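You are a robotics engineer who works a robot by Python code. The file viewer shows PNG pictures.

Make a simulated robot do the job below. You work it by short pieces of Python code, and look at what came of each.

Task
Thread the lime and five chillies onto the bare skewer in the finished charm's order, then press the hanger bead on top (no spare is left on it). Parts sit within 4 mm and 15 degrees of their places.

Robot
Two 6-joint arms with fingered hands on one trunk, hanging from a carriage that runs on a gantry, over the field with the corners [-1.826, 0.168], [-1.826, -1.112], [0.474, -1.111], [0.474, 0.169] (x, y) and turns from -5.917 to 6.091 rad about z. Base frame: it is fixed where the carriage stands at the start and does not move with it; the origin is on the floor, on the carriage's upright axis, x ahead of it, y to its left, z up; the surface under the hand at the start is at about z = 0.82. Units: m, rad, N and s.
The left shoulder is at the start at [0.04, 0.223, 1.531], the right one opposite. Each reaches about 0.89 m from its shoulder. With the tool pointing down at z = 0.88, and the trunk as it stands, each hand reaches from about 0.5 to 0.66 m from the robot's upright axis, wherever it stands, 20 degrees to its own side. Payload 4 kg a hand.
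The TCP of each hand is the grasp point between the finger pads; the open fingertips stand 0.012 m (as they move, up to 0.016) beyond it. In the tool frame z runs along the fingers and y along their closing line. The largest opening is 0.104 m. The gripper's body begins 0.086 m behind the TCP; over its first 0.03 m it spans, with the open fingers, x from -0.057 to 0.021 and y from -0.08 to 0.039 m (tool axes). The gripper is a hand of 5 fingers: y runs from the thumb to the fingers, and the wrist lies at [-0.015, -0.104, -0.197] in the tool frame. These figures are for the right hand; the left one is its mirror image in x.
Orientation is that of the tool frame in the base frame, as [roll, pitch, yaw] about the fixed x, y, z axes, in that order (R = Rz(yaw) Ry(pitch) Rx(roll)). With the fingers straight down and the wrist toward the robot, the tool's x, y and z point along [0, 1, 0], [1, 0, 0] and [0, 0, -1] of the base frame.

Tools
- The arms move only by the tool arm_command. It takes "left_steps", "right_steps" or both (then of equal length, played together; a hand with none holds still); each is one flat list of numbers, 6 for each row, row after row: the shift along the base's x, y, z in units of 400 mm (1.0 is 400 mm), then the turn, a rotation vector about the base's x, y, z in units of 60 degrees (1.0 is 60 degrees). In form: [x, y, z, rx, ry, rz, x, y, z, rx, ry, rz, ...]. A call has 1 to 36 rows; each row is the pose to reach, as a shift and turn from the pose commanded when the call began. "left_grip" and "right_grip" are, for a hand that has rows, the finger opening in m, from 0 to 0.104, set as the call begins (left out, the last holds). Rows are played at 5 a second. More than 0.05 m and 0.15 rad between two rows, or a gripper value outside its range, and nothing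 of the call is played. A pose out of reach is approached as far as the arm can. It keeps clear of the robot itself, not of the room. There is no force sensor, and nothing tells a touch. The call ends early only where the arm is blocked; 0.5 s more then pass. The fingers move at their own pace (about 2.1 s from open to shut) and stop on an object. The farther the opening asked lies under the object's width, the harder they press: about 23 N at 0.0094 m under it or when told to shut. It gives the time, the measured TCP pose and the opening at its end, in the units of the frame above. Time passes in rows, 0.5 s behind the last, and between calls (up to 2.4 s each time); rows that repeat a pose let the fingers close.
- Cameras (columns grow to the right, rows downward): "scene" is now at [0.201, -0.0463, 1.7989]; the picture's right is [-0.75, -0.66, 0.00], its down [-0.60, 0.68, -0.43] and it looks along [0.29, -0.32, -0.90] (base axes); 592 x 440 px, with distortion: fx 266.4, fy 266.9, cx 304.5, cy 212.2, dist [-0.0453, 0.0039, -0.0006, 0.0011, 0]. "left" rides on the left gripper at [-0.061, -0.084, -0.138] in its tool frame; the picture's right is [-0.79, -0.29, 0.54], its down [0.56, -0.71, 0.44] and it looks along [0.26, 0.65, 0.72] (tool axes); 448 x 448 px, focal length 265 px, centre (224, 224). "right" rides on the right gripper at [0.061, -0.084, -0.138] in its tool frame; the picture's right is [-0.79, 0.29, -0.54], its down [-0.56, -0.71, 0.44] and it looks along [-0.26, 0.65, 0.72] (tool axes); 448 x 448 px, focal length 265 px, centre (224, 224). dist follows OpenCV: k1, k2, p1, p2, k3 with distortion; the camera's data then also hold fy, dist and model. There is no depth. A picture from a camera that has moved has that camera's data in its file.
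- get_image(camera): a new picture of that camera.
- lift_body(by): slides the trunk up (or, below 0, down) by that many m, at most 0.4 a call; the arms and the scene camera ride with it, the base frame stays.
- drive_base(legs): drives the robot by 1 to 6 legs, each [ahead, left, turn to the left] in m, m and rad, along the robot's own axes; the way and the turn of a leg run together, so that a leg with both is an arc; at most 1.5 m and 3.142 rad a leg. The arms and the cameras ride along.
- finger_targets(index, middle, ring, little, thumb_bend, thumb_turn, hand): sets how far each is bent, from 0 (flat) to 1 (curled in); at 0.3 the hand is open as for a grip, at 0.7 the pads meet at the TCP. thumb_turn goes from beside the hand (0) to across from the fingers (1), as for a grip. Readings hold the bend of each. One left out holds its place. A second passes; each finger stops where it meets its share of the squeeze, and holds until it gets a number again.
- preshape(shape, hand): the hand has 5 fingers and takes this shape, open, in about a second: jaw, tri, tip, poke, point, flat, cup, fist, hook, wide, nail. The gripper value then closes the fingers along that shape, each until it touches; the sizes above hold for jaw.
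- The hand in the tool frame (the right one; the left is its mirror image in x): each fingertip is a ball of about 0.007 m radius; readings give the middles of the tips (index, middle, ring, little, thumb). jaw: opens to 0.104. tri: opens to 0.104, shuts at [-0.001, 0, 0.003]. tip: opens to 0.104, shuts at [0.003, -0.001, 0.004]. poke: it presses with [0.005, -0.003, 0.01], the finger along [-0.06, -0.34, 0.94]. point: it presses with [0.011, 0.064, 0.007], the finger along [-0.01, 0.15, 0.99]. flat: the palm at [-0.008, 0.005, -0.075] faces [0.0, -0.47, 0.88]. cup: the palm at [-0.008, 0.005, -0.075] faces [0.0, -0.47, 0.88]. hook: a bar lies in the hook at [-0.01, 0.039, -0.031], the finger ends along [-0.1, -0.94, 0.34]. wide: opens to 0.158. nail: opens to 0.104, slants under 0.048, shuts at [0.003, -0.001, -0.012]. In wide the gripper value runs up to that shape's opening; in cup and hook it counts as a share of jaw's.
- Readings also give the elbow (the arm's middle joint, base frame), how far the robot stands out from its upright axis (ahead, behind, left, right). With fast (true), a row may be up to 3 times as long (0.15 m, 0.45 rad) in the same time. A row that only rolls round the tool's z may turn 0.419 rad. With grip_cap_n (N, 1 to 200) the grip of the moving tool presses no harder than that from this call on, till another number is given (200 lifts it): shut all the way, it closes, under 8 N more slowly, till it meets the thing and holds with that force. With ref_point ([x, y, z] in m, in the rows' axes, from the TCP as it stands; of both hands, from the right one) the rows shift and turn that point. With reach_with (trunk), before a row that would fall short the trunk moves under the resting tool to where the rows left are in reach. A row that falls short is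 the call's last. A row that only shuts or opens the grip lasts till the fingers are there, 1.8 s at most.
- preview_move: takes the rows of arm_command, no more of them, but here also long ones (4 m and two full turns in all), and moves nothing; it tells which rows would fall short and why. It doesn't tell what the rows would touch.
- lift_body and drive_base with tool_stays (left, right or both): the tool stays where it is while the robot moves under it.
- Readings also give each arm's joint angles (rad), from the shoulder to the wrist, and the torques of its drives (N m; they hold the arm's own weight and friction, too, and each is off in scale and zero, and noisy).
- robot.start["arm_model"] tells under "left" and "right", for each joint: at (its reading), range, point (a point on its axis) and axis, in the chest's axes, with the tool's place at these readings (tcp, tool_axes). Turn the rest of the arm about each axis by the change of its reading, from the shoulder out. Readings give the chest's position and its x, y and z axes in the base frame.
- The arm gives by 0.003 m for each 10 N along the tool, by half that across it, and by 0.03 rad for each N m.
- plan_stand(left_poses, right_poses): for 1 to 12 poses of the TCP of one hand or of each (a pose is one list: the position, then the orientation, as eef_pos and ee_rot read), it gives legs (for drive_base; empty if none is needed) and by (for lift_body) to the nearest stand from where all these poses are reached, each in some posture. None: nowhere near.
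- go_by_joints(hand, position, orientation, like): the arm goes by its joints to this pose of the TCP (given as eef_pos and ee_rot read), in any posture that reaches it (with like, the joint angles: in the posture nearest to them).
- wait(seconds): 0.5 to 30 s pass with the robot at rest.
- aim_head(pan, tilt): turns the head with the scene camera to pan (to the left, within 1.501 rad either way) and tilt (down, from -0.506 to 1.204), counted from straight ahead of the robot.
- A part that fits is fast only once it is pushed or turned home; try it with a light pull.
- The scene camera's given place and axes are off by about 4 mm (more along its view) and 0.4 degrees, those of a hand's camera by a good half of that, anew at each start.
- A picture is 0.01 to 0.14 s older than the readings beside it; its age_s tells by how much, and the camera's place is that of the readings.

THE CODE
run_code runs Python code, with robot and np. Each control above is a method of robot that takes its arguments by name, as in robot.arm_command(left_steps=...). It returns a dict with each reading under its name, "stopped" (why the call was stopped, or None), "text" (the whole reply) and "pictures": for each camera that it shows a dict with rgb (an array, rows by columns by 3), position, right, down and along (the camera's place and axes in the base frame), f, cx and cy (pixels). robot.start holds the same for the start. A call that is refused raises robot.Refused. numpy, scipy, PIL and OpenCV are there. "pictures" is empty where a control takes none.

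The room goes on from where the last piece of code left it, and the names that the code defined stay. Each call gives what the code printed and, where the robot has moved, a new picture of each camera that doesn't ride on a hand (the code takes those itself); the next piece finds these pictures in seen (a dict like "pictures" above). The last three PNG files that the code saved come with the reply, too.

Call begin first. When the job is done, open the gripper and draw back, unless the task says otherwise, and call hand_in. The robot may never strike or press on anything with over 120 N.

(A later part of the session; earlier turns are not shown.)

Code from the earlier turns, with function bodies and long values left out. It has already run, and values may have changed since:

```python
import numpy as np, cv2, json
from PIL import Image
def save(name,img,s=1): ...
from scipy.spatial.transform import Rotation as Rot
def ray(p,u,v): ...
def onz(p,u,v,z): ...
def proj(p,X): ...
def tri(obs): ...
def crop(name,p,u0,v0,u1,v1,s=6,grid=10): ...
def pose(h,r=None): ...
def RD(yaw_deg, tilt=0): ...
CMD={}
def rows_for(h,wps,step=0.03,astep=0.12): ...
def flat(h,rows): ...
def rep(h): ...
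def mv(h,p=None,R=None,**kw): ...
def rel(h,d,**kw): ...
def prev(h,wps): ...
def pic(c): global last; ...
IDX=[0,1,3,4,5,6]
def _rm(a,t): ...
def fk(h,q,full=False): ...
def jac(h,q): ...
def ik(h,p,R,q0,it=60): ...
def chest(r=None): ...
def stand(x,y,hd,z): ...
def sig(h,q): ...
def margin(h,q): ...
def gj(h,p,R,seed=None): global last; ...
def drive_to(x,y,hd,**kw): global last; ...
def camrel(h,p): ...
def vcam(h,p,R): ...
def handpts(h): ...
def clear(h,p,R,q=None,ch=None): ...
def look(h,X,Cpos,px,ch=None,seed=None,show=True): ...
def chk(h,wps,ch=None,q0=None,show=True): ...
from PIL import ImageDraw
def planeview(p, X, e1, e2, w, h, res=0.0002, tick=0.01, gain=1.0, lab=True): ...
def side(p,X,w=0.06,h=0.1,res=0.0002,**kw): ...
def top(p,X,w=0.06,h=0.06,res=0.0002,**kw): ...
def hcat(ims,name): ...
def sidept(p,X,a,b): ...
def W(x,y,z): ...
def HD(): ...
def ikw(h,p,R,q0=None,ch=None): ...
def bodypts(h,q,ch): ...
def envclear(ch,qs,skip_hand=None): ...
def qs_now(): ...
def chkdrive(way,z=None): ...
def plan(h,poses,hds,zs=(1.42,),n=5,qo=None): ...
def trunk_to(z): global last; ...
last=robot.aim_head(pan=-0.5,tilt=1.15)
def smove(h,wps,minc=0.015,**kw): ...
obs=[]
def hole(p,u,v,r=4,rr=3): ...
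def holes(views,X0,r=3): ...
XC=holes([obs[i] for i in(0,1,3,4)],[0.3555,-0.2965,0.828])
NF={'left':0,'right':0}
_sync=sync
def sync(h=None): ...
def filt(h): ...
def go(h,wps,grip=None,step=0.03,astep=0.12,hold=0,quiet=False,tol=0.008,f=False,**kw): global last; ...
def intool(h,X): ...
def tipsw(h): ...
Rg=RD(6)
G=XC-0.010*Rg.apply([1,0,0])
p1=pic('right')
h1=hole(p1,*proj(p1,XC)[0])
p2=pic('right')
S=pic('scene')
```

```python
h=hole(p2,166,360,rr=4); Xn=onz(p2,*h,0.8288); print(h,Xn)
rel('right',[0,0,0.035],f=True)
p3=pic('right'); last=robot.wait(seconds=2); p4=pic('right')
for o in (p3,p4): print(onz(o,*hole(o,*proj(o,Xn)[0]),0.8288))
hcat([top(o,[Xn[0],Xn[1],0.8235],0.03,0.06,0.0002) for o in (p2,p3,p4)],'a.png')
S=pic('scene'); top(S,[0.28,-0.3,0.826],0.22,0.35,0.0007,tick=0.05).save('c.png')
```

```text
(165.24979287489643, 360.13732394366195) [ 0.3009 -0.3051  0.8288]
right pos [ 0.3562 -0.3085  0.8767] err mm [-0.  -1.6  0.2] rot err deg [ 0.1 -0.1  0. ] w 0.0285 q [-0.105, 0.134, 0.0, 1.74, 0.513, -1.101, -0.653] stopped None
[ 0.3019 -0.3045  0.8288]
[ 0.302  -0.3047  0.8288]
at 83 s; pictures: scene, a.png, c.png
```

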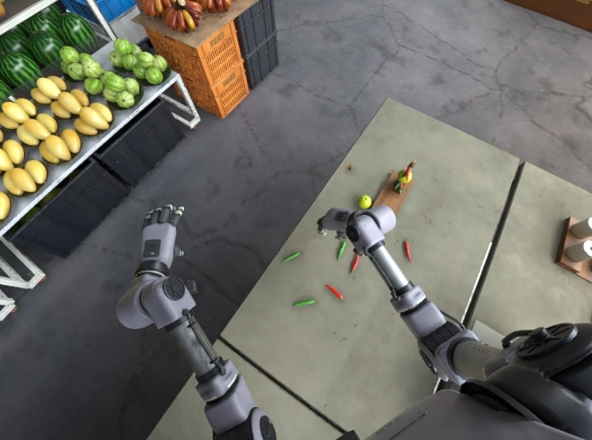

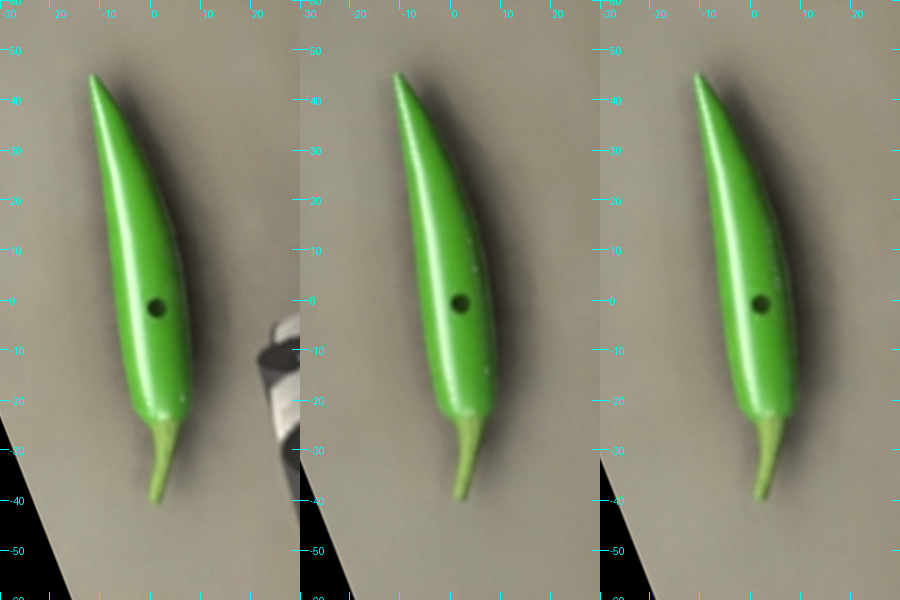

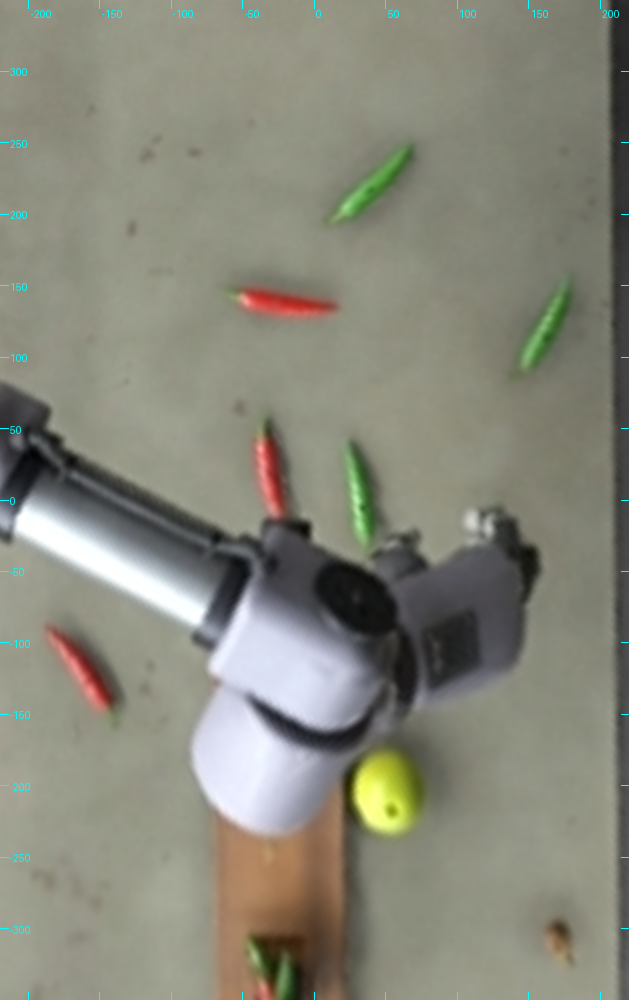

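```python
XC=np.array([0.3016,-0.3047,0.8288])
Rg=RD(6); G=XC-0.010*Rg.apply([1,0,0]); G[2]=0.8295
smove('right',[(G+[0,0,0.045],Rg)],f=True)
chk('right',[(G,Rg)])
ims=[]
for dz in (0.03,0.014):
    mv('right',G+[0,0,dz],Rg,f=True,step=0.01)
    p1=pic('right'); h1=hole(p1,*proj(p1,XC)[0],rr=4); print(h1,onz(p1,*h1,0.8288),intool('right',onz(p1,*h1,0.8288)))
    ims.append(crop(None,p1,130,210,280,360,5))
hcat(ims,'a.png')
```

```text
chk right ok err 0.0000 margin 0.35 sig 0.119 dq 0.05 clear table/charm/skewer [0.041 0.169 0.063] q [-0.24  0.25  0.    1.83  0.61 -1.03 -0.63]
right pos [ 0.3028 -0.3116  0.8741] err mm [ 0.2  3.  -0.4] rot err deg [ 0.1 -0.1  0.1] w 0.0285 q [-0.241, 0.246, 0.0, 1.836, 0.602, -1.04, -0.628] stopped None
chk right ok err 0.0000 margin 0.40 sig 0.115 dq 0.06 clear table/charm/skewer [-0.004  0.163  0.053] q [-0.21  0.22  0.    1.67  0.63 -0.94 -0.73]
right pos [ 0.3029 -0.3142  0.8606] err mm [0.3 0.4 1.1] rot err deg [ 0.1 -0.1  0.1] w 0.0285 q [-0.229, 0.241, 0.0, 1.778, 0.616, -1.007, -0.663] stopped None
(186.30804677891135, 283.4817440824453) [ 0.3021 -0.3047  0.8288] [0.0095 0.0002 0.0318]
right pos [ 0.3032 -0.3145  0.8443] err mm [0.6 0.1 0.8] rot err deg [ 0.1 -0.1  0.1] w 0.0285 q [-0.22, 0.232, 0.0, 1.724, 0.627, -0.972, -0.698] stopped None
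(195.84244856265764, 275.88710481813183) [ 0.3017 -0.3048  0.8288] [ 0.0098 -0.0005  0.0155]
at 86 s; pictures: scene, a.png
```

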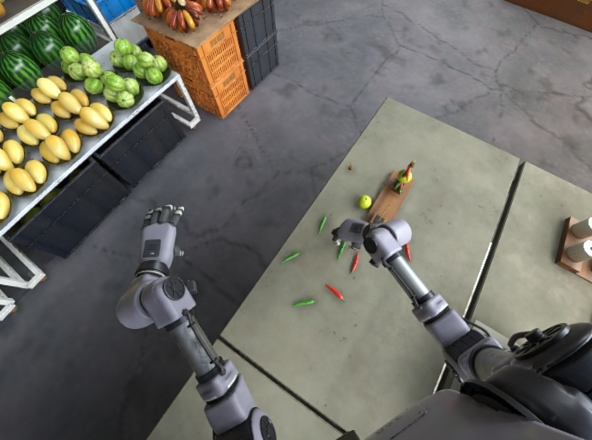

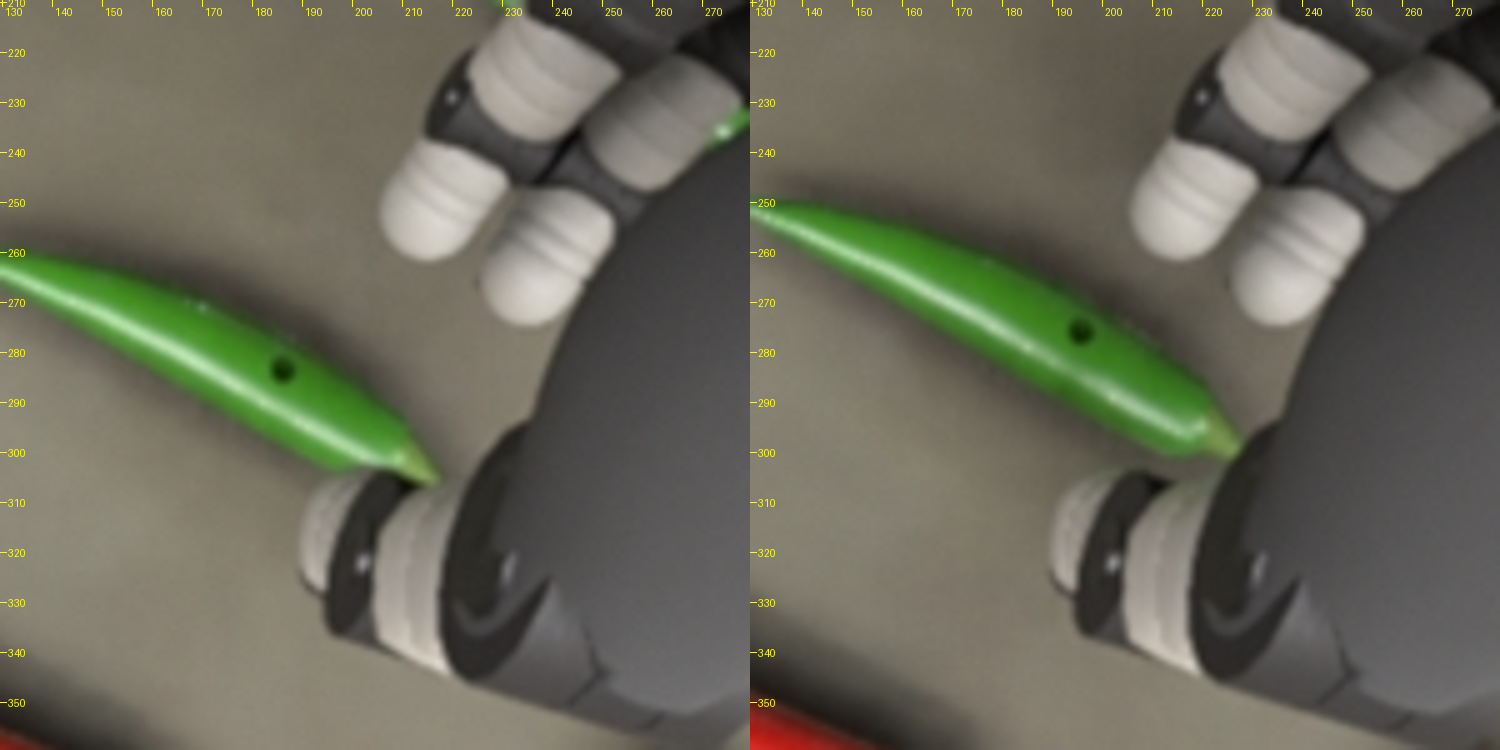

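```python
def tq(h='right'): return np.array(last[h+'_joint torques'])[IDX]
ims=[]
for z in (0.835,0.833,0.8315,0.830,0.829,0.828):
    mv('right',[G[0],G[1],z],step=0.005,quiet=True)
    p1=pic('right'); h1=hole(p1,*proj(p1,XC)[0],rr=4)
    print(z,last['right_eef_pos'],np.round(h1,2),tq(),np.array(last['right_fingertips'])[[0,1,4]].ravel())
    ims.append(crop(None,p1,170,230,260,340,5))
hcat(ims[2:],'a.png')
```

```text
0.835 [0.3044, -0.3164, 0.8359] [199.36 271.19] [ 4.95  3.68  7.31 -0.57  0.71  0.12] [ 0.0074  0.0223  0.0045 -0.0101  0.0225  0.0036 -0.0002 -0.0234  0.0031]
0.833 [0.303, -0.3171, 0.8329] [201.31 270.05] [ 5.85  3.9   7.24 -0.44  0.71  0.15] [ 0.0074  0.0223  0.0045 -0.0101  0.0225  0.0036 -0.0002 -0.0234  0.0031]
0.8315 [0.3038, -0.316, 0.8318] [202.08 271.06] [ 4.91  4.13  6.44 -0.5   0.55  0.11] [ 0.0066  0.0208  0.0038 -0.0101  0.0225  0.0036 -0.0002 -0.0234  0.0031]
0.83 [0.3039, -0.3164, 0.8316] [201.48 271.15] [ 3.86  4.82  4.58 -0.95  0.48 -0.02] [ 0.0068  0.0222  0.0042 -0.0101  0.0225  0.0036  0.0007 -0.0228  0.0023]
0.829 [0.3036, -0.3165, 0.8315] [201.7  270.61] [ 3.35  3.89  4.58 -0.88  0.38 -0.01] [ 0.0068  0.0222  0.0042 -0.0101  0.0225  0.0036  0.0007 -0.0228  0.0023]
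0.828 [0.3038, -0.3163, 0.8317] [201.64 270.31] [ 2.73  3.94  4.07 -0.77  0.45 -0.01] [ 0.0068  0.0222  0.0042 -0.0101  0.0225  0.0036 -0.0003 -0.024   0.003 ]
at 89 s; pictures: scene, a.png
```

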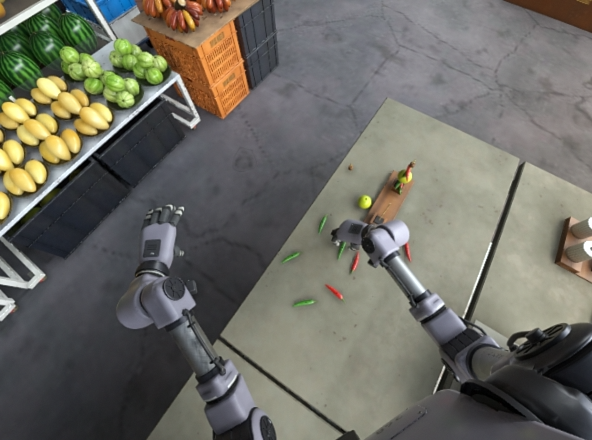

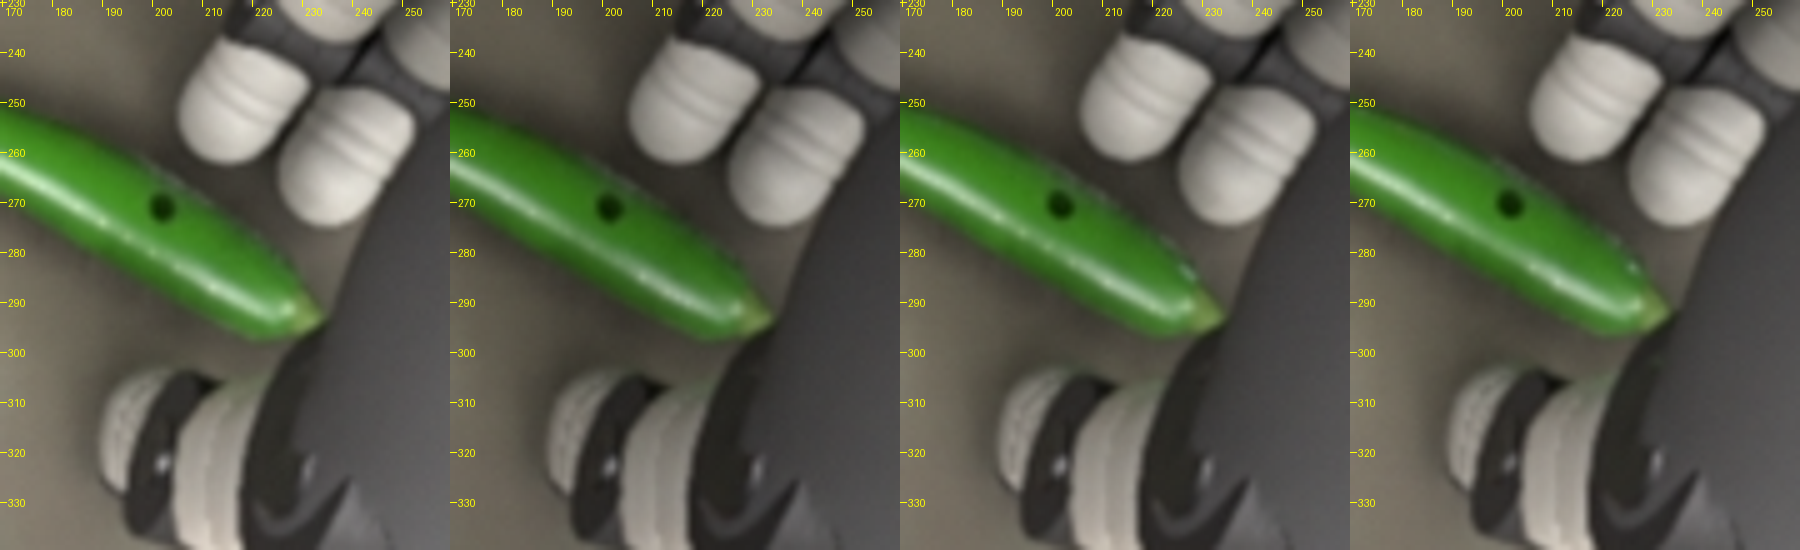

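```python
mv('right',[G[0],G[1],0.8325],step=0.005); print(tq())
mv('right',grip=0.0,grip_cap_n=6,hold=8); print(tq(),last['right_fingertips'],last['right_bend'])
pa=pic('right')
rel('right',[0,0,0.03],step=0.008); print(tq(),last['right_fingertips'])
pb=pic('right')
hcat([crop(None,o,110,210,270,340,6) for o in (pa,pb)],'a.png')
for o in (pa,pb): print(hole(o,202,270,r=6,rr=4))
```

```text
right pos [ 0.3021 -0.3159  0.8327] err mm [-0.5 -1.3  0.2] rot err deg [-0.3  0.  -0.1] w 0.0303 q [-0.209, 0.222, 0.0, 1.681, 0.625, -0.944, -0.723] stopped None
[ 4.67  4.68  6.82 -0.37  0.69  0.11]
right pos [ 0.3023 -0.3161  0.8331] err mm [-0.3 -1.5  0.6] rot err deg [-0.2  0.  -0.1] w 0.0059 q [-0.209, 0.222, 0.0, 1.681, 0.627, -0.944, -0.724] stopped None
[ 4.78  3.85  6.69 -0.51  0.54  0.14] [[0.0059, 0.012, 0.0045], [-0.0097, 0.0075, 0.004], [-0.0275, -0.0067, -0.0627], [-0.0427, -0.0091, -0.0686], [-0.0004, -0.0122, 0.0029]] [0.67, 0.69, 1.0, 1.0, 0.67, 1.0]
right pos [ 0.3007 -0.317   0.8615] err mm [-1.9 -2.4 -1. ] rot err deg [-0.2  0.1 -0.1] w 0.0051 q [-0.236, 0.246, 0.0, 1.791, 0.609, -1.007, -0.654] stopped None
[ 5.49  3.86  7.62 -0.6   0.57  0.18] [[0.0061, 0.0084, 0.0041], [-0.0102, 0.0067, 0.004], [-0.0268, -0.0048, -0.0641], [-0.043, -0.0079, -0.0694], [-0.0003, -0.0104, 0.002]]
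(200.1164813919768, 272.4760753987434)
(195.28666921200275, 273.34645945440576)
at 94 s; pictures: scene, a.png
```

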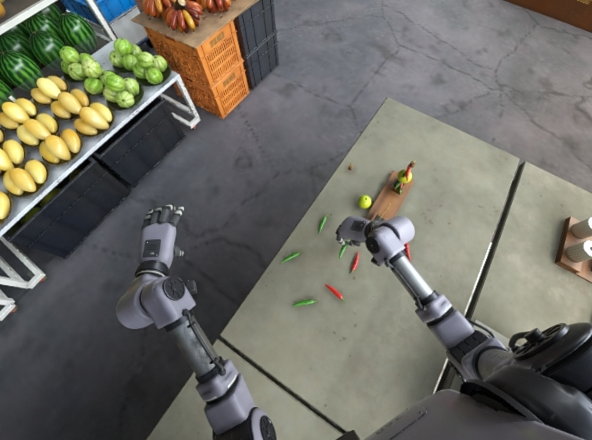

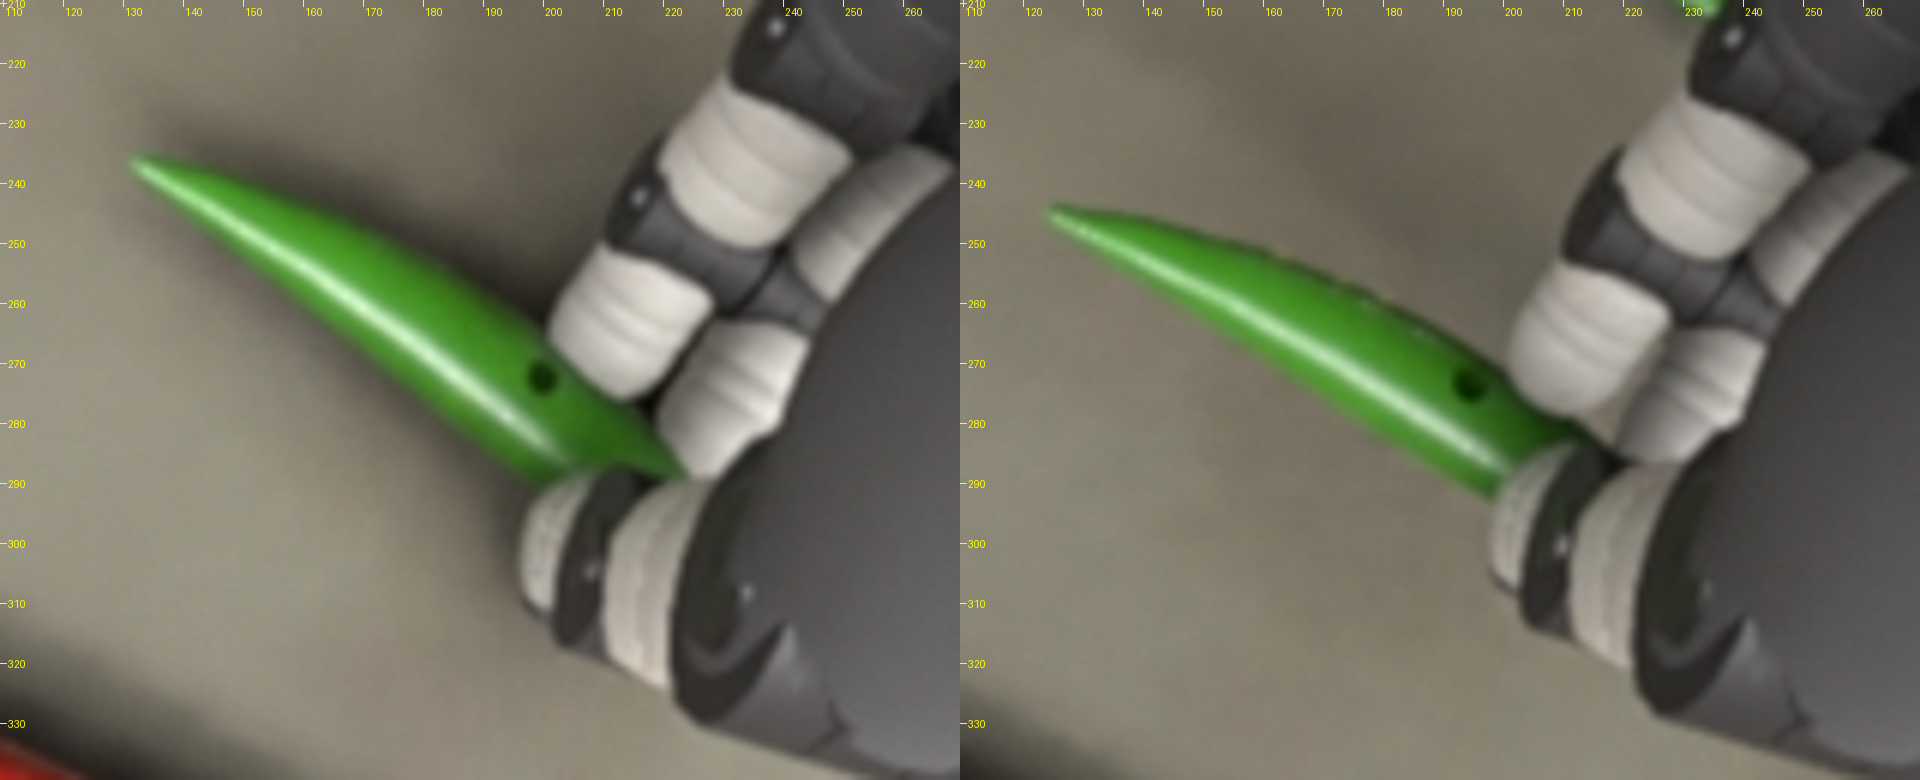

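```python
last=robot.wait(seconds=1.0); print(last['right_width'],last['right_fingertips'])
pc=pic('right')
hcat([crop(None,o,110,210,270,340,6) for o in (pb,pc)],'a.png')
print(hole(pc,190,278,r=8,rr=4))
```

```text
0.0051 [[0.0061, 0.0084, 0.0041], [-0.0102, 0.0067, 0.004], [-0.0268, -0.0048, -0.0641], [-0.043, -0.0079, -0.0694], [-0.0003, -0.0104, 0.002]]
(194.90930130169085, 273.497877373269)
at 95 s; pictures: scene, a.png
```

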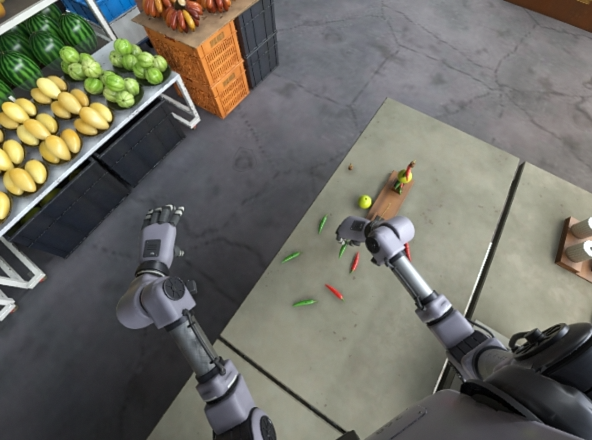

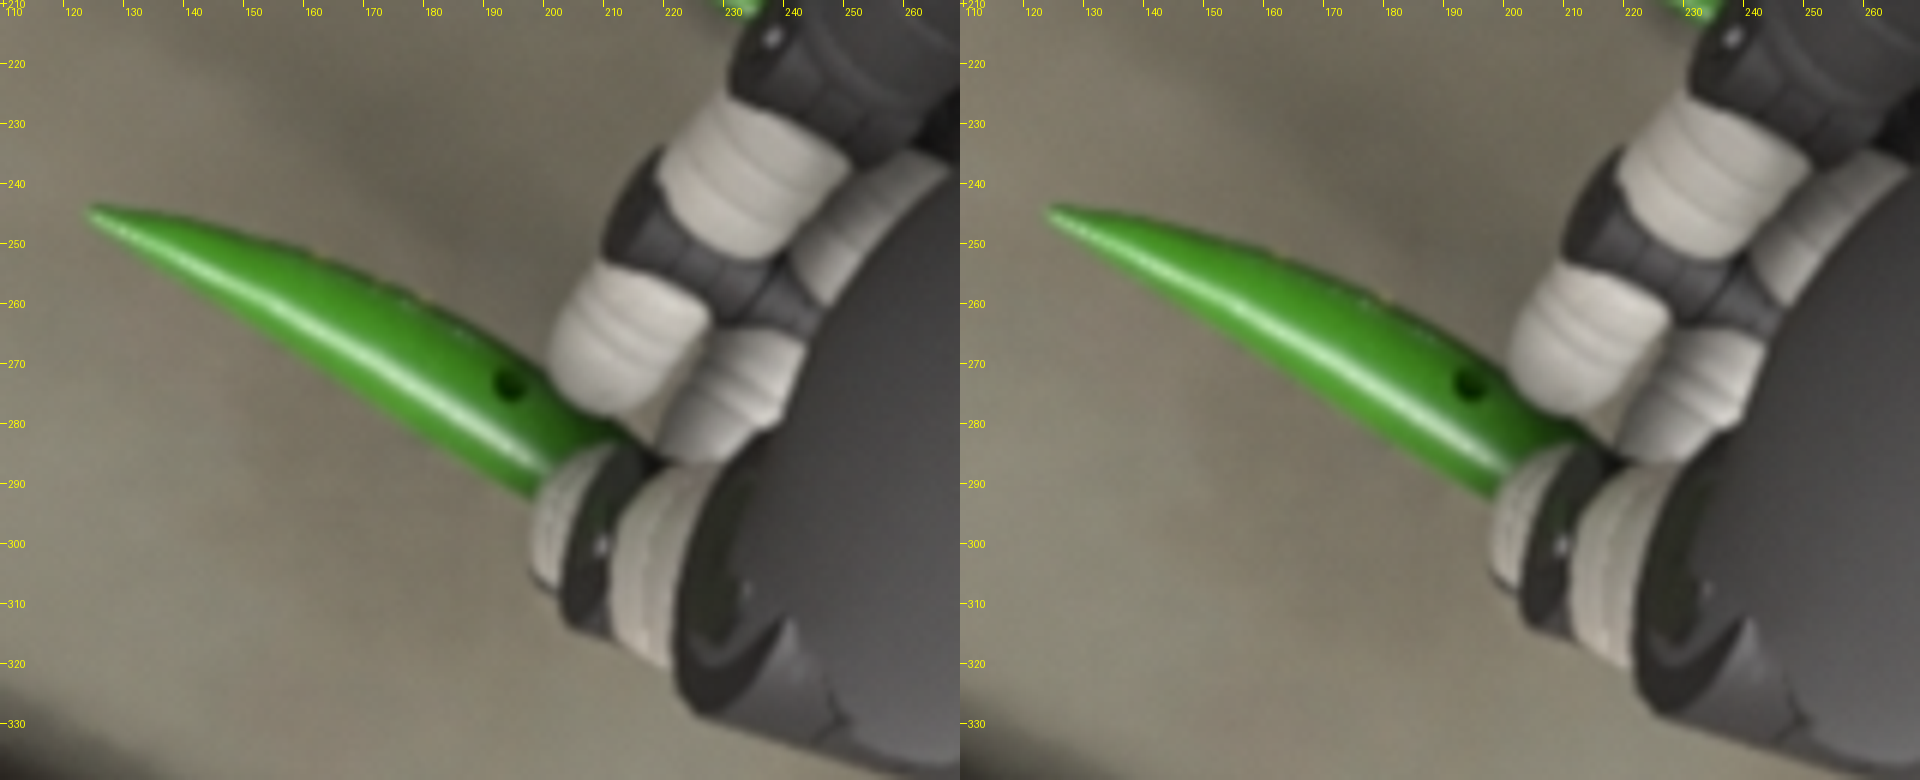

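```python
for z in (0.845,0.840,0.837,0.8345):
    mv('right',[G[0],G[1],z],step=0.005,quiet=True); o=pic('right'); print(z,np.round(hole(o,197,272,r=6,rr=4),2),last['right_width'],tq())
mv('right',grip=0.028,hold=5,grip_cap_n=200)
pa=pic('right')
rel('right',[0,0,0.04],step=0.01,f=True)
last=robot.preshape(shape='nail',hand='right'); print(last['right_width'],last['right_fingertips'])
ims=[]
for g in [0.048,0.035,0.023,0.012,0.004]:
    mv('right',grip=g,hold=3,quiet=True); print(g,last['right_width'],np.array(last['right_fingertips'])[[0,4,1]].ravel(),last['right_bend'])
    ims.append(crop(None,pic('right'),150,200,290,360,4))
hcat(ims[1:],'a.png'); crop('b.png',pa,110,210,270,340,5)
```

```text
0.845 [195.26 275.61] 0.0052 [ 5.63  4.58  7.18 -0.44  0.73  0.11]
0.84 [194.72 276.08] 0.0052 [ 5.5   3.85  7.57 -0.48  0.75  0.13]
0.837 [195.67 275.92] 0.0052 [ 5.2   4.06  7.03 -0.5   0.6   0.13]
0.8345 [196.41 275.63] 0.0053 [ 4.38  3.69  5.81 -0.47  0.38  0.12]
right pos [ 0.3018 -0.3153  0.8327] err mm [-0.8 -0.7 -1.8] rot err deg [-0.2  0.  -0.1] w 0.0292 q [-0.213, 0.222, 0.0, 1.688, 0.625, -0.944, -0.723] stopped None
right pos [ 0.3014 -0.3137  0.872 ] err mm [-1.2  0.9 -2.5] rot err deg [-0.4 -0.   0. ] w 0.0292 q [-0.246, 0.248, 0.0, 1.831, 0.599, -1.03, -0.632] stopped None
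0.0974 [[0.0106, 0.0554, 0.0034], [-0.01, -0.0045, -0.0429], [-0.0255, -0.0072, -0.0553], [-0.0429, -0.0097, -0.0627], [-0.0003, -0.0587, 0.0019]]
0.048 0.0485 [ 0.0089  0.0297 -0.0104  0.     -0.0318 -0.0126 -0.01   -0.004  -0.047 ] [0.61, 0.93, 0.95, 0.96, 0.39, 1.0]
0.035 0.0362 [ 0.0077  0.024  -0.0126  0.0006 -0.0261 -0.0125 -0.0102 -0.004  -0.0486] [0.68, 0.93, 0.95, 0.96, 0.46, 1.0]
0.023 0.022 [ 0.0071  0.0188 -0.0123  0.0007 -0.0197 -0.0132 -0.0097 -0.0039 -0.0478] [0.72, 0.93, 0.95, 0.96, 0.5, 1.0]
0.012 0.0125 [ 0.0069  0.0126 -0.0114  0.0002 -0.0134 -0.0131 -0.0097 -0.0039 -0.0478] [0.73, 0.93, 0.95, 0.96, 0.5, 1.0]
0.004 0.0042 [ 0.0074  0.0083 -0.0119 -0.0001 -0.0105 -0.0126 -0.0097 -0.0039 -0.0478] [0.74, 0.93, 0.95, 0.96, 0.52, 1.0]
at 111 s; pictures: scene, b.png
```

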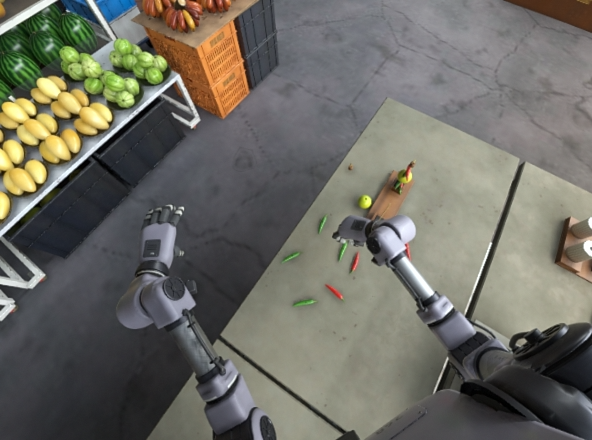

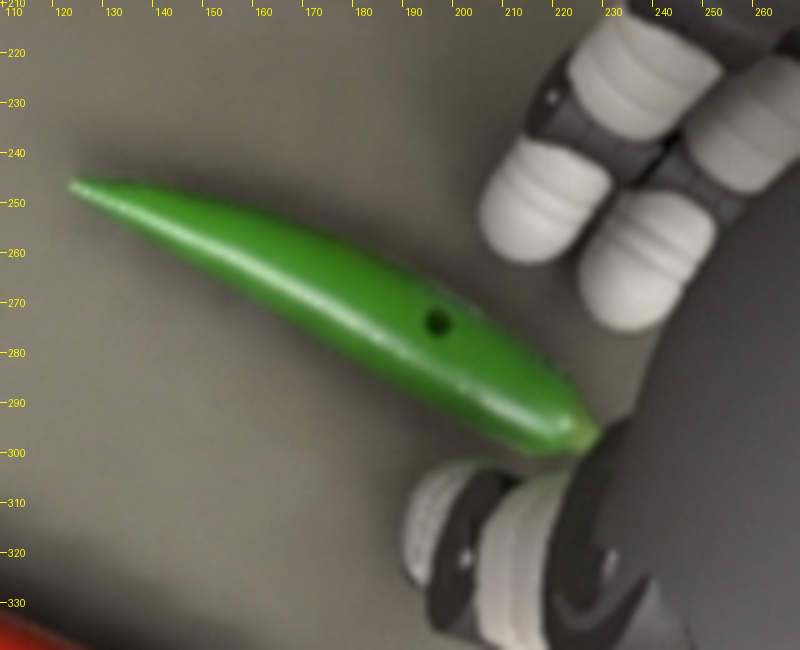

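View /workdir/runs/start0/a.png

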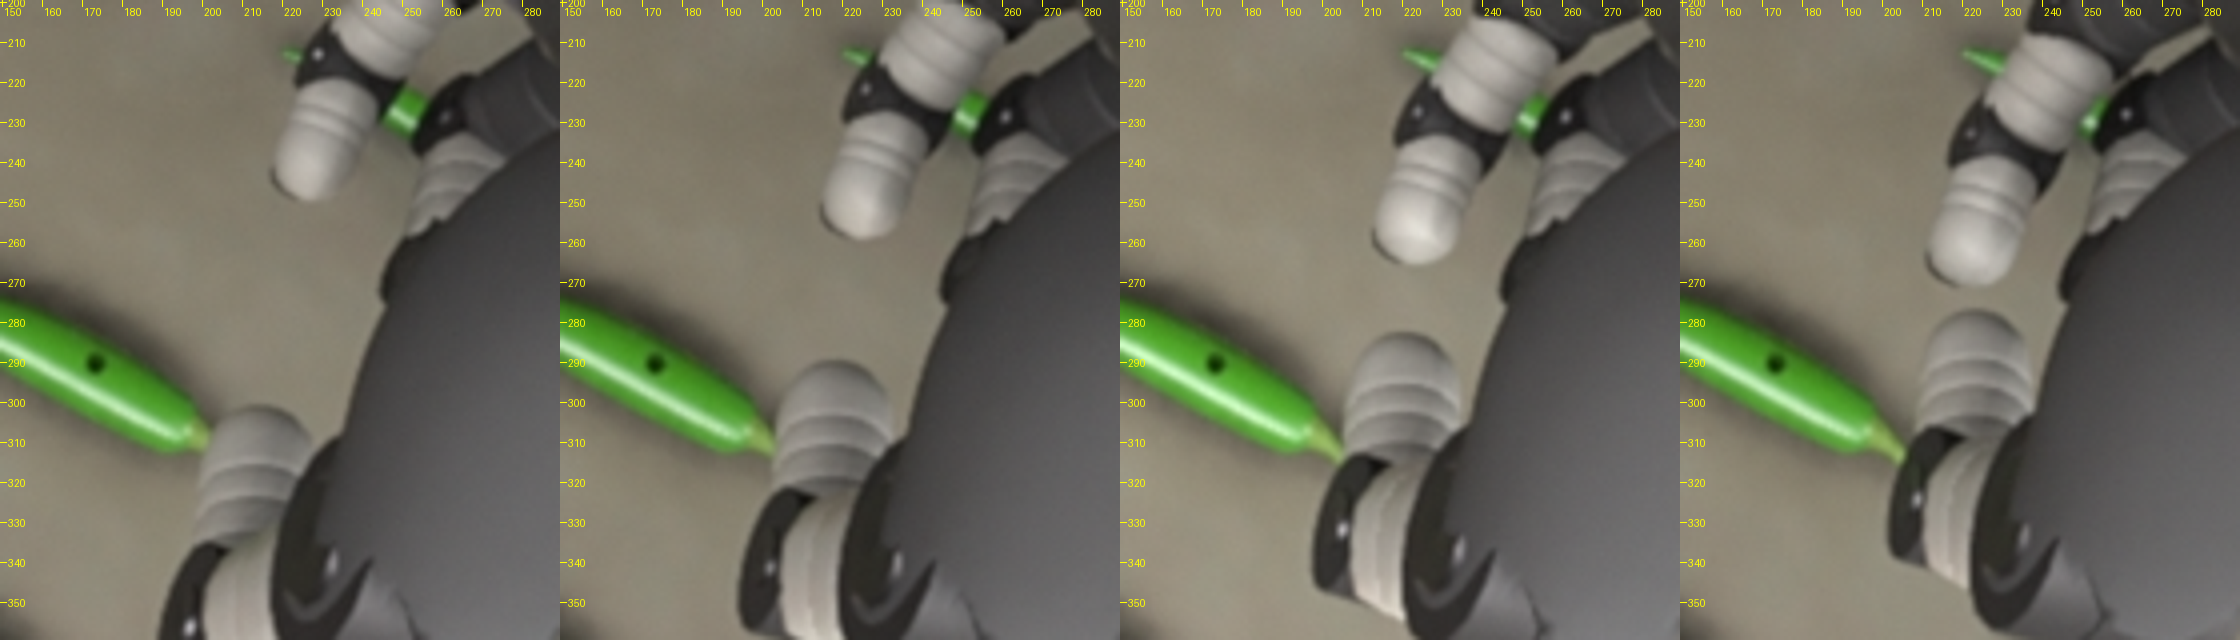

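```python
last=robot.preshape(shape='tri',hand='right')
mv('right',grip=0.028,hold=4,f=True)
o=pic('right'); XC=onz(o,*hole(o,173,290,rr=3),0.8288); print(XC)
def axis_fit(o,X,th,col,rng=(-0.018,0.016),z=0.8237):
    # centre line of the chilli near the hole, on the plane z
    e1=np.array([np.cos(np.radians(th)),np.sin(np.radians(th)),0]); e2=np.array([-e1[1],e1[0],0])
    im=np.array(planeview(o,[X[0],X[1],z],e1,e2,0.05,0.015,0.0002,lab=False)).astype(float)
    s=(im[...,1]-(im[...,0]+im[...,2])/2) if col=='g' else (im[...,0]-(im[...,1]+im[...,2])/2)
    s=s/(im.sum(2)/3+20); m=s>0.22
    A=[]
    for a in np.arange(rng[0],rng[1],0.001):
        j=int((a+0.05)/0.0002); idx=np.where(m[:,j])[0]
        if len(idx)>15: A.append((a,0.015-(idx.min()+idx.max()+1)/2*0.0002,(idx.max()-idx.min()+1)*0.0002))
    A=np.array(A); k=np.polyfit(A[:,0],A[:,1],1)
    return th+np.degrees(np.arctan(k[0])),k[1],np.median(A[:,2])
print(axis_fit(o,XC,98,'g'))
top(o,[XC[0],XC[1],0.8237],0.03,0.06,0.0002).save('a.png')
```

```text
right pos [ 0.3015 -0.3134  0.8717] err mm [-0.8  1.  -2.2] rot err deg [-0.2 -0.  -0.1] w 0.0303 q [-0.246, 0.248, 0.0, 1.831, 0.6, -1.03, -0.632] stopped None
[ 0.2961 -0.3016  0.8288]
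(np.float64(97.61307334506009), np.float64(0.00016045836516424657), np.float64(0.0152))
at 115 s; pictures: scene, a.png
```

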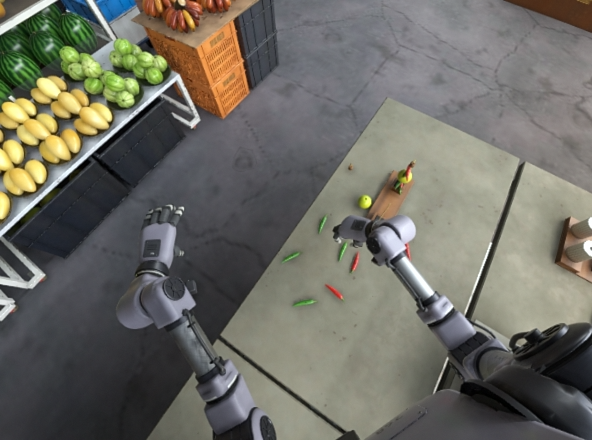

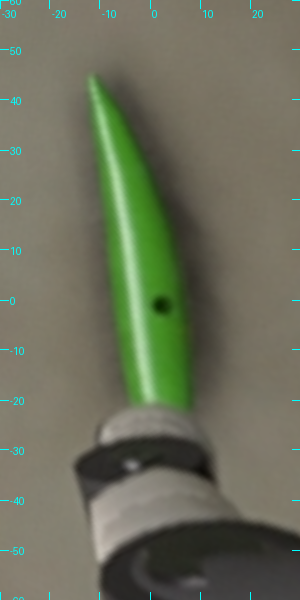

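```python
def touch_down(h,z0,zmin,dstep=0.0007,thr=0.9):
    p=CMD[h][0].copy(); p[2]=z0; mv(h,p,step=0.005,quiet=True,hold=1); t0=tq(h); base=[t0[2]]
    z=z0
    while z>zmin:
        z-=dstep; p[2]=z; mv(h,p,quiet=True); t=tq(h)
        print('   z cmd %.4f meas %.4f elbow %.2f wrist %.2f'%(z,pose(h)[0][2],t[2],t[4]))
        if np.mean(base)-t[2]>thr: return True
    return False
def mark(im,u0,v0,s,uv,r=0,c='red'):
    d=ImageDraw.Draw(im); x=(uv[0]-u0+.5)*s; y=(uv[1]-v0+.5)*s
    d.line([x-5,y,x+5,y],fill=c); d.line([x,y-5,x,y+5],fill=c)
    if r: d.ellipse([x-r*s,y-r*s,x+r*s,y+r*s],outline=c)
im=crop(None,o,170,220,270,350,7)
for T in tipsw('right')[[0,1,4]]:
    mark(im,170,220,7,proj(o,T)[0],0.007*264.7/np.dot(T-o['position'],o['along']))
im.save('b.png')
Rg=RD(7.6,3); G=XC-0.004*Rg.apply([1,0,0]); G[2]=0.8325
for dz in (0.03,0.014):
    mv('right',G+[0,0,dz],Rg,f=True,step=0.01)
    p1=pic('right'); h1=hole(p1,*proj(p1,XC)[0],rr=4); print(h1,onz(p1,*h1,0.8288),intool('right',onz(p1,*h1,0.8288)))
crop('a.png',p1,110,210,270,340,5)
```

```text
right pos [ 0.297  -0.3078  0.8616] err mm [ 0.4 -2.2 -0.9] rot err deg [ 0.1  0.4 -0.1] w 0.0302 q [-0.272, 0.264, 0.0, 1.81, 0.682, -0.963, -0.702] stopped None
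(189.12340425531914, 289.59148936170214) [ 0.297  -0.3024  0.8288] [ 0.0052 -0.0009  0.0328]
right pos [ 0.2966 -0.3047  0.846 ] err mm [-0.   0.9 -0.5] rot err deg [-0.1  0.3 -0. ] w 0.0302 q [-0.267, 0.246, 0.0, 1.759, 0.686, -0.927, -0.744] stopped None
(202.8952659781112, 283.4027371596465) [ 0.2953 -0.3034  0.8288] [ 0.0015 -0.002   0.0171]
at 116 s; pictures: scene, b.png, a.png
```

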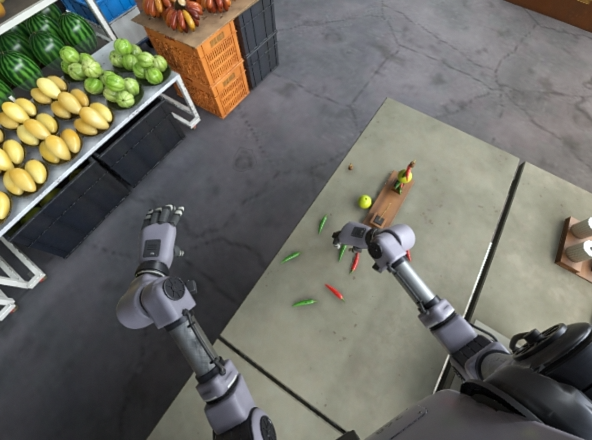

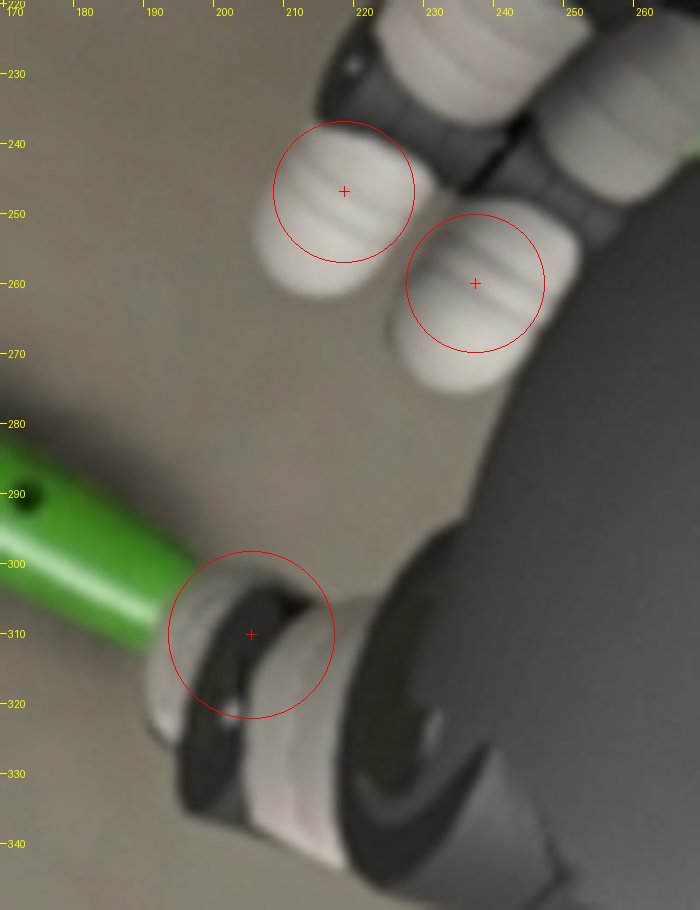

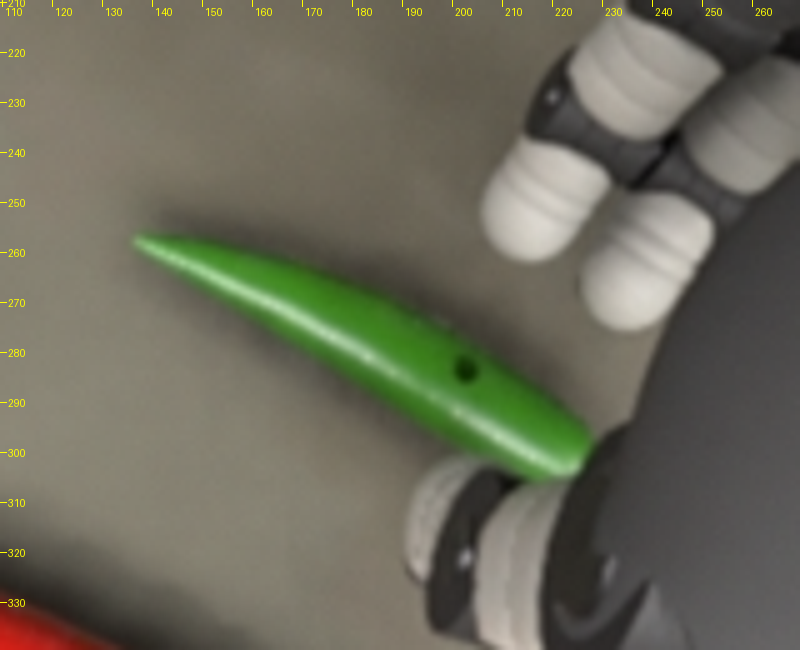

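```python
rel('right',Rg.apply([-0.002,0.0014,0])*[1,1,0])
touch_down('right',0.8340,0.829)
pa=pic('right')
mv('right',grip=0.0,grip_cap_n=4,hold=8); print(tq(),np.array(last['right_fingertips'])[[0,1,4]].ravel())
pb=pic('right')
rel('right',[0,0,0.02],step=0.005,hold=2); print(tq(),np.array(last['right_fingertips'])[[0,1,4]].ravel())
pc=pic('right')
hcat([crop(None,o,120,220,250,330,5) for o in (pa,pb,pc)],'a.png')
for o in (pa,pb,pc): print(hole(o,205,277,r=7,rr=4))
```

```text
right pos [ 0.2986 -0.3079  0.8469] err mm [ 0.3 -0.8  0.5] rot err deg [-0.1  0.2 -0. ] w 0.0302 q [-0.258, 0.246, 0.0, 1.756, 0.686, -0.93, -0.742] stopped None
   z cmd 0.8333 meas 0.8331 elbow 7.41 wrist 0.62
   z cmd 0.8326 meas 0.8331 elbow 7.56 wrist 0.75
   z cmd 0.8319 meas 0.8336 elbow 7.00 wrist 0.52
   z cmd 0.8312 meas 0.8336 elbow 5.22 wrist 0.56
right pos [ 0.3006 -0.3091  0.834 ] err mm [ 2.3 -2.   2.8] rot err deg [ 0.  -0.  -0.1] w 0.004 q [-0.244, 0.243, 0.0, 1.702, 0.71, -0.901, -0.78] stopped None
[ 3.69  4.21  5.7  -0.52  0.41  0.11] [ 0.0062  0.0096  0.0041 -0.0096  0.0071  0.0034  0.0007 -0.0131  0.0032]
right pos [ 0.299  -0.308   0.8506] err mm [ 0.7 -0.9 -0.6] rot err deg [-0.  -0.1 -0.1] w 0.0 q [-0.26, 0.255, 0.0, 1.77, 0.691, -0.937, -0.733] stopped None
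[ 4.89  4.53  7.22 -0.47  0.69  0.13] [ 0.0064  0.0054  0.0042 -0.0096  0.0027  0.0037 -0.0004 -0.0063  0.0036]
(207.6563245823389, 276.0214797136038)
(205.78433382717773, 277.89024154162735)
(214.0, 285.46527777777777)
at 125 s; pictures: scene, a.png
```

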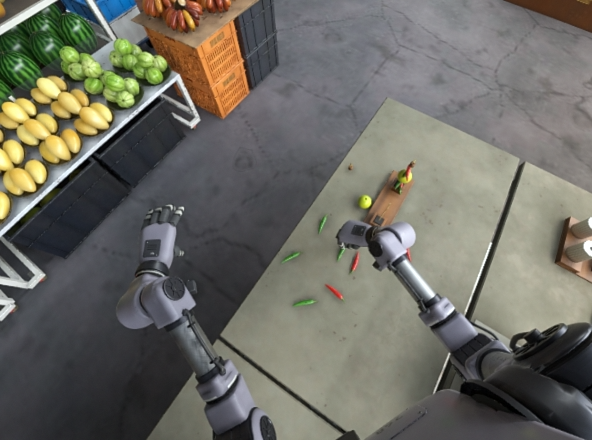

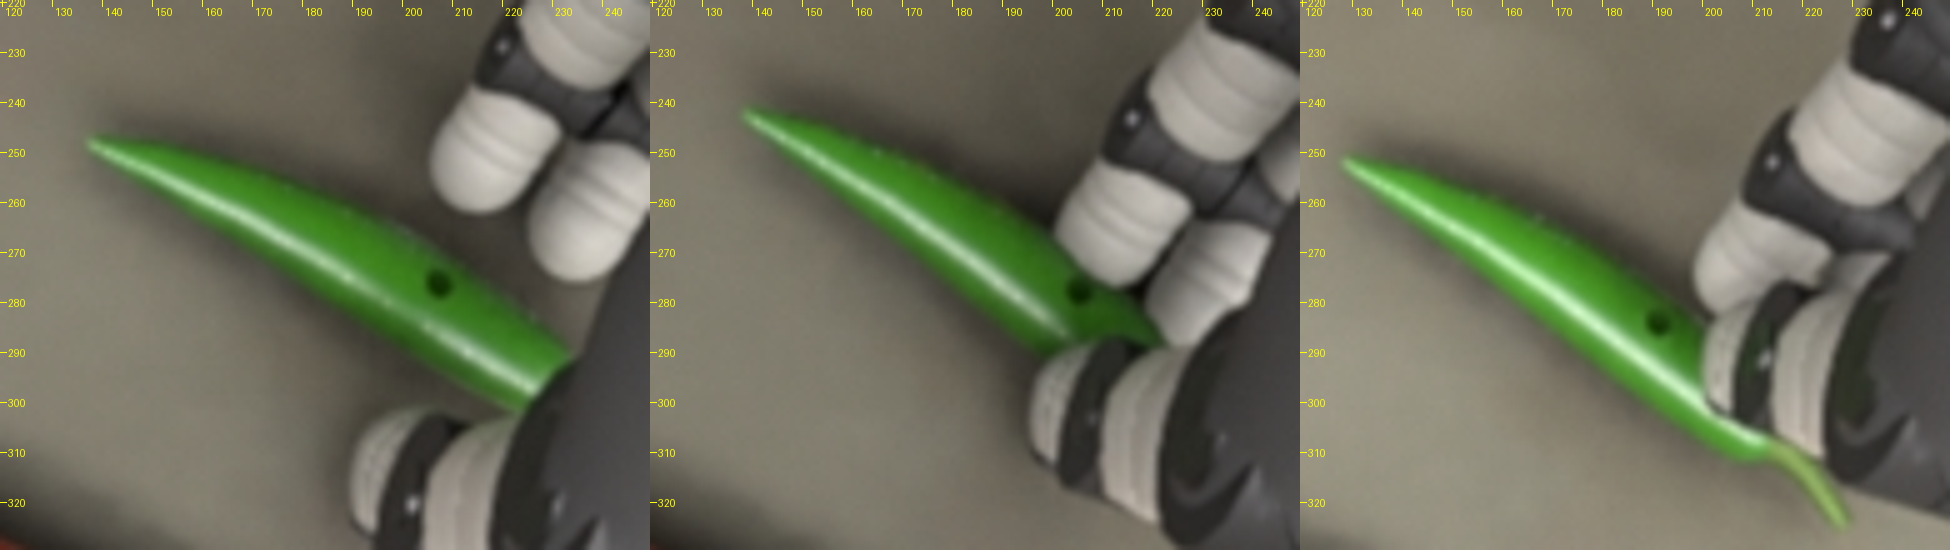

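```python
mv('right',grip=0.03,grip_cap_n=200,hold=3,quiet=True)
mv('right',CMD['right'][0]+[0,0,0.015],RD(7.6,0),f=True)
last=robot.preshape(shape='nail',hand='right')
mv('right',grip=0.026,hold=5,f=True); print(np.array(last['right_fingertips'])[[0,4]])
o=pic('right'); XC=onz(o,*hole(o,*proj(o,XC)[0],r=6,rr=3),0.8288); print(XC)
print(axis_fit(o,XC,100,'g',rng=(-0.012,0.016)))
hcat([top(o,[XC[0],XC[1],0.8237],0.03,0.06,0.0002),crop(None,o,120,220,270,340,5)],'a.png')
```

```text
right pos [ 0.3    -0.3076  0.8655] err mm [ 1.7 -0.5 -0.7] rot err deg [ 0.1 -0.2 -0.1] w 0.0278 q [-0.251, 0.237, 0.0, 1.822, 0.616, -1.028, -0.67] stopped None
right pos [ 0.2998 -0.3075  0.8654] err mm [ 1.1 -0.2 -0.6] rot err deg [ 0.  -0.  -0.1] w 0.0267 q [-0.251, 0.237, 0.0, 1.82, 0.616, -1.028, -0.67] stopped None
[[ 0.0088  0.0195 -0.0126]
 [ 0.0018 -0.0208 -0.0132]]
[ 0.2966 -0.2997  0.8288]
(np.float64(91.87911786821994), np.float64(9.975369458128105e-05), np.float64(0.0158))
at 131 s; pictures: scene, a.png
```

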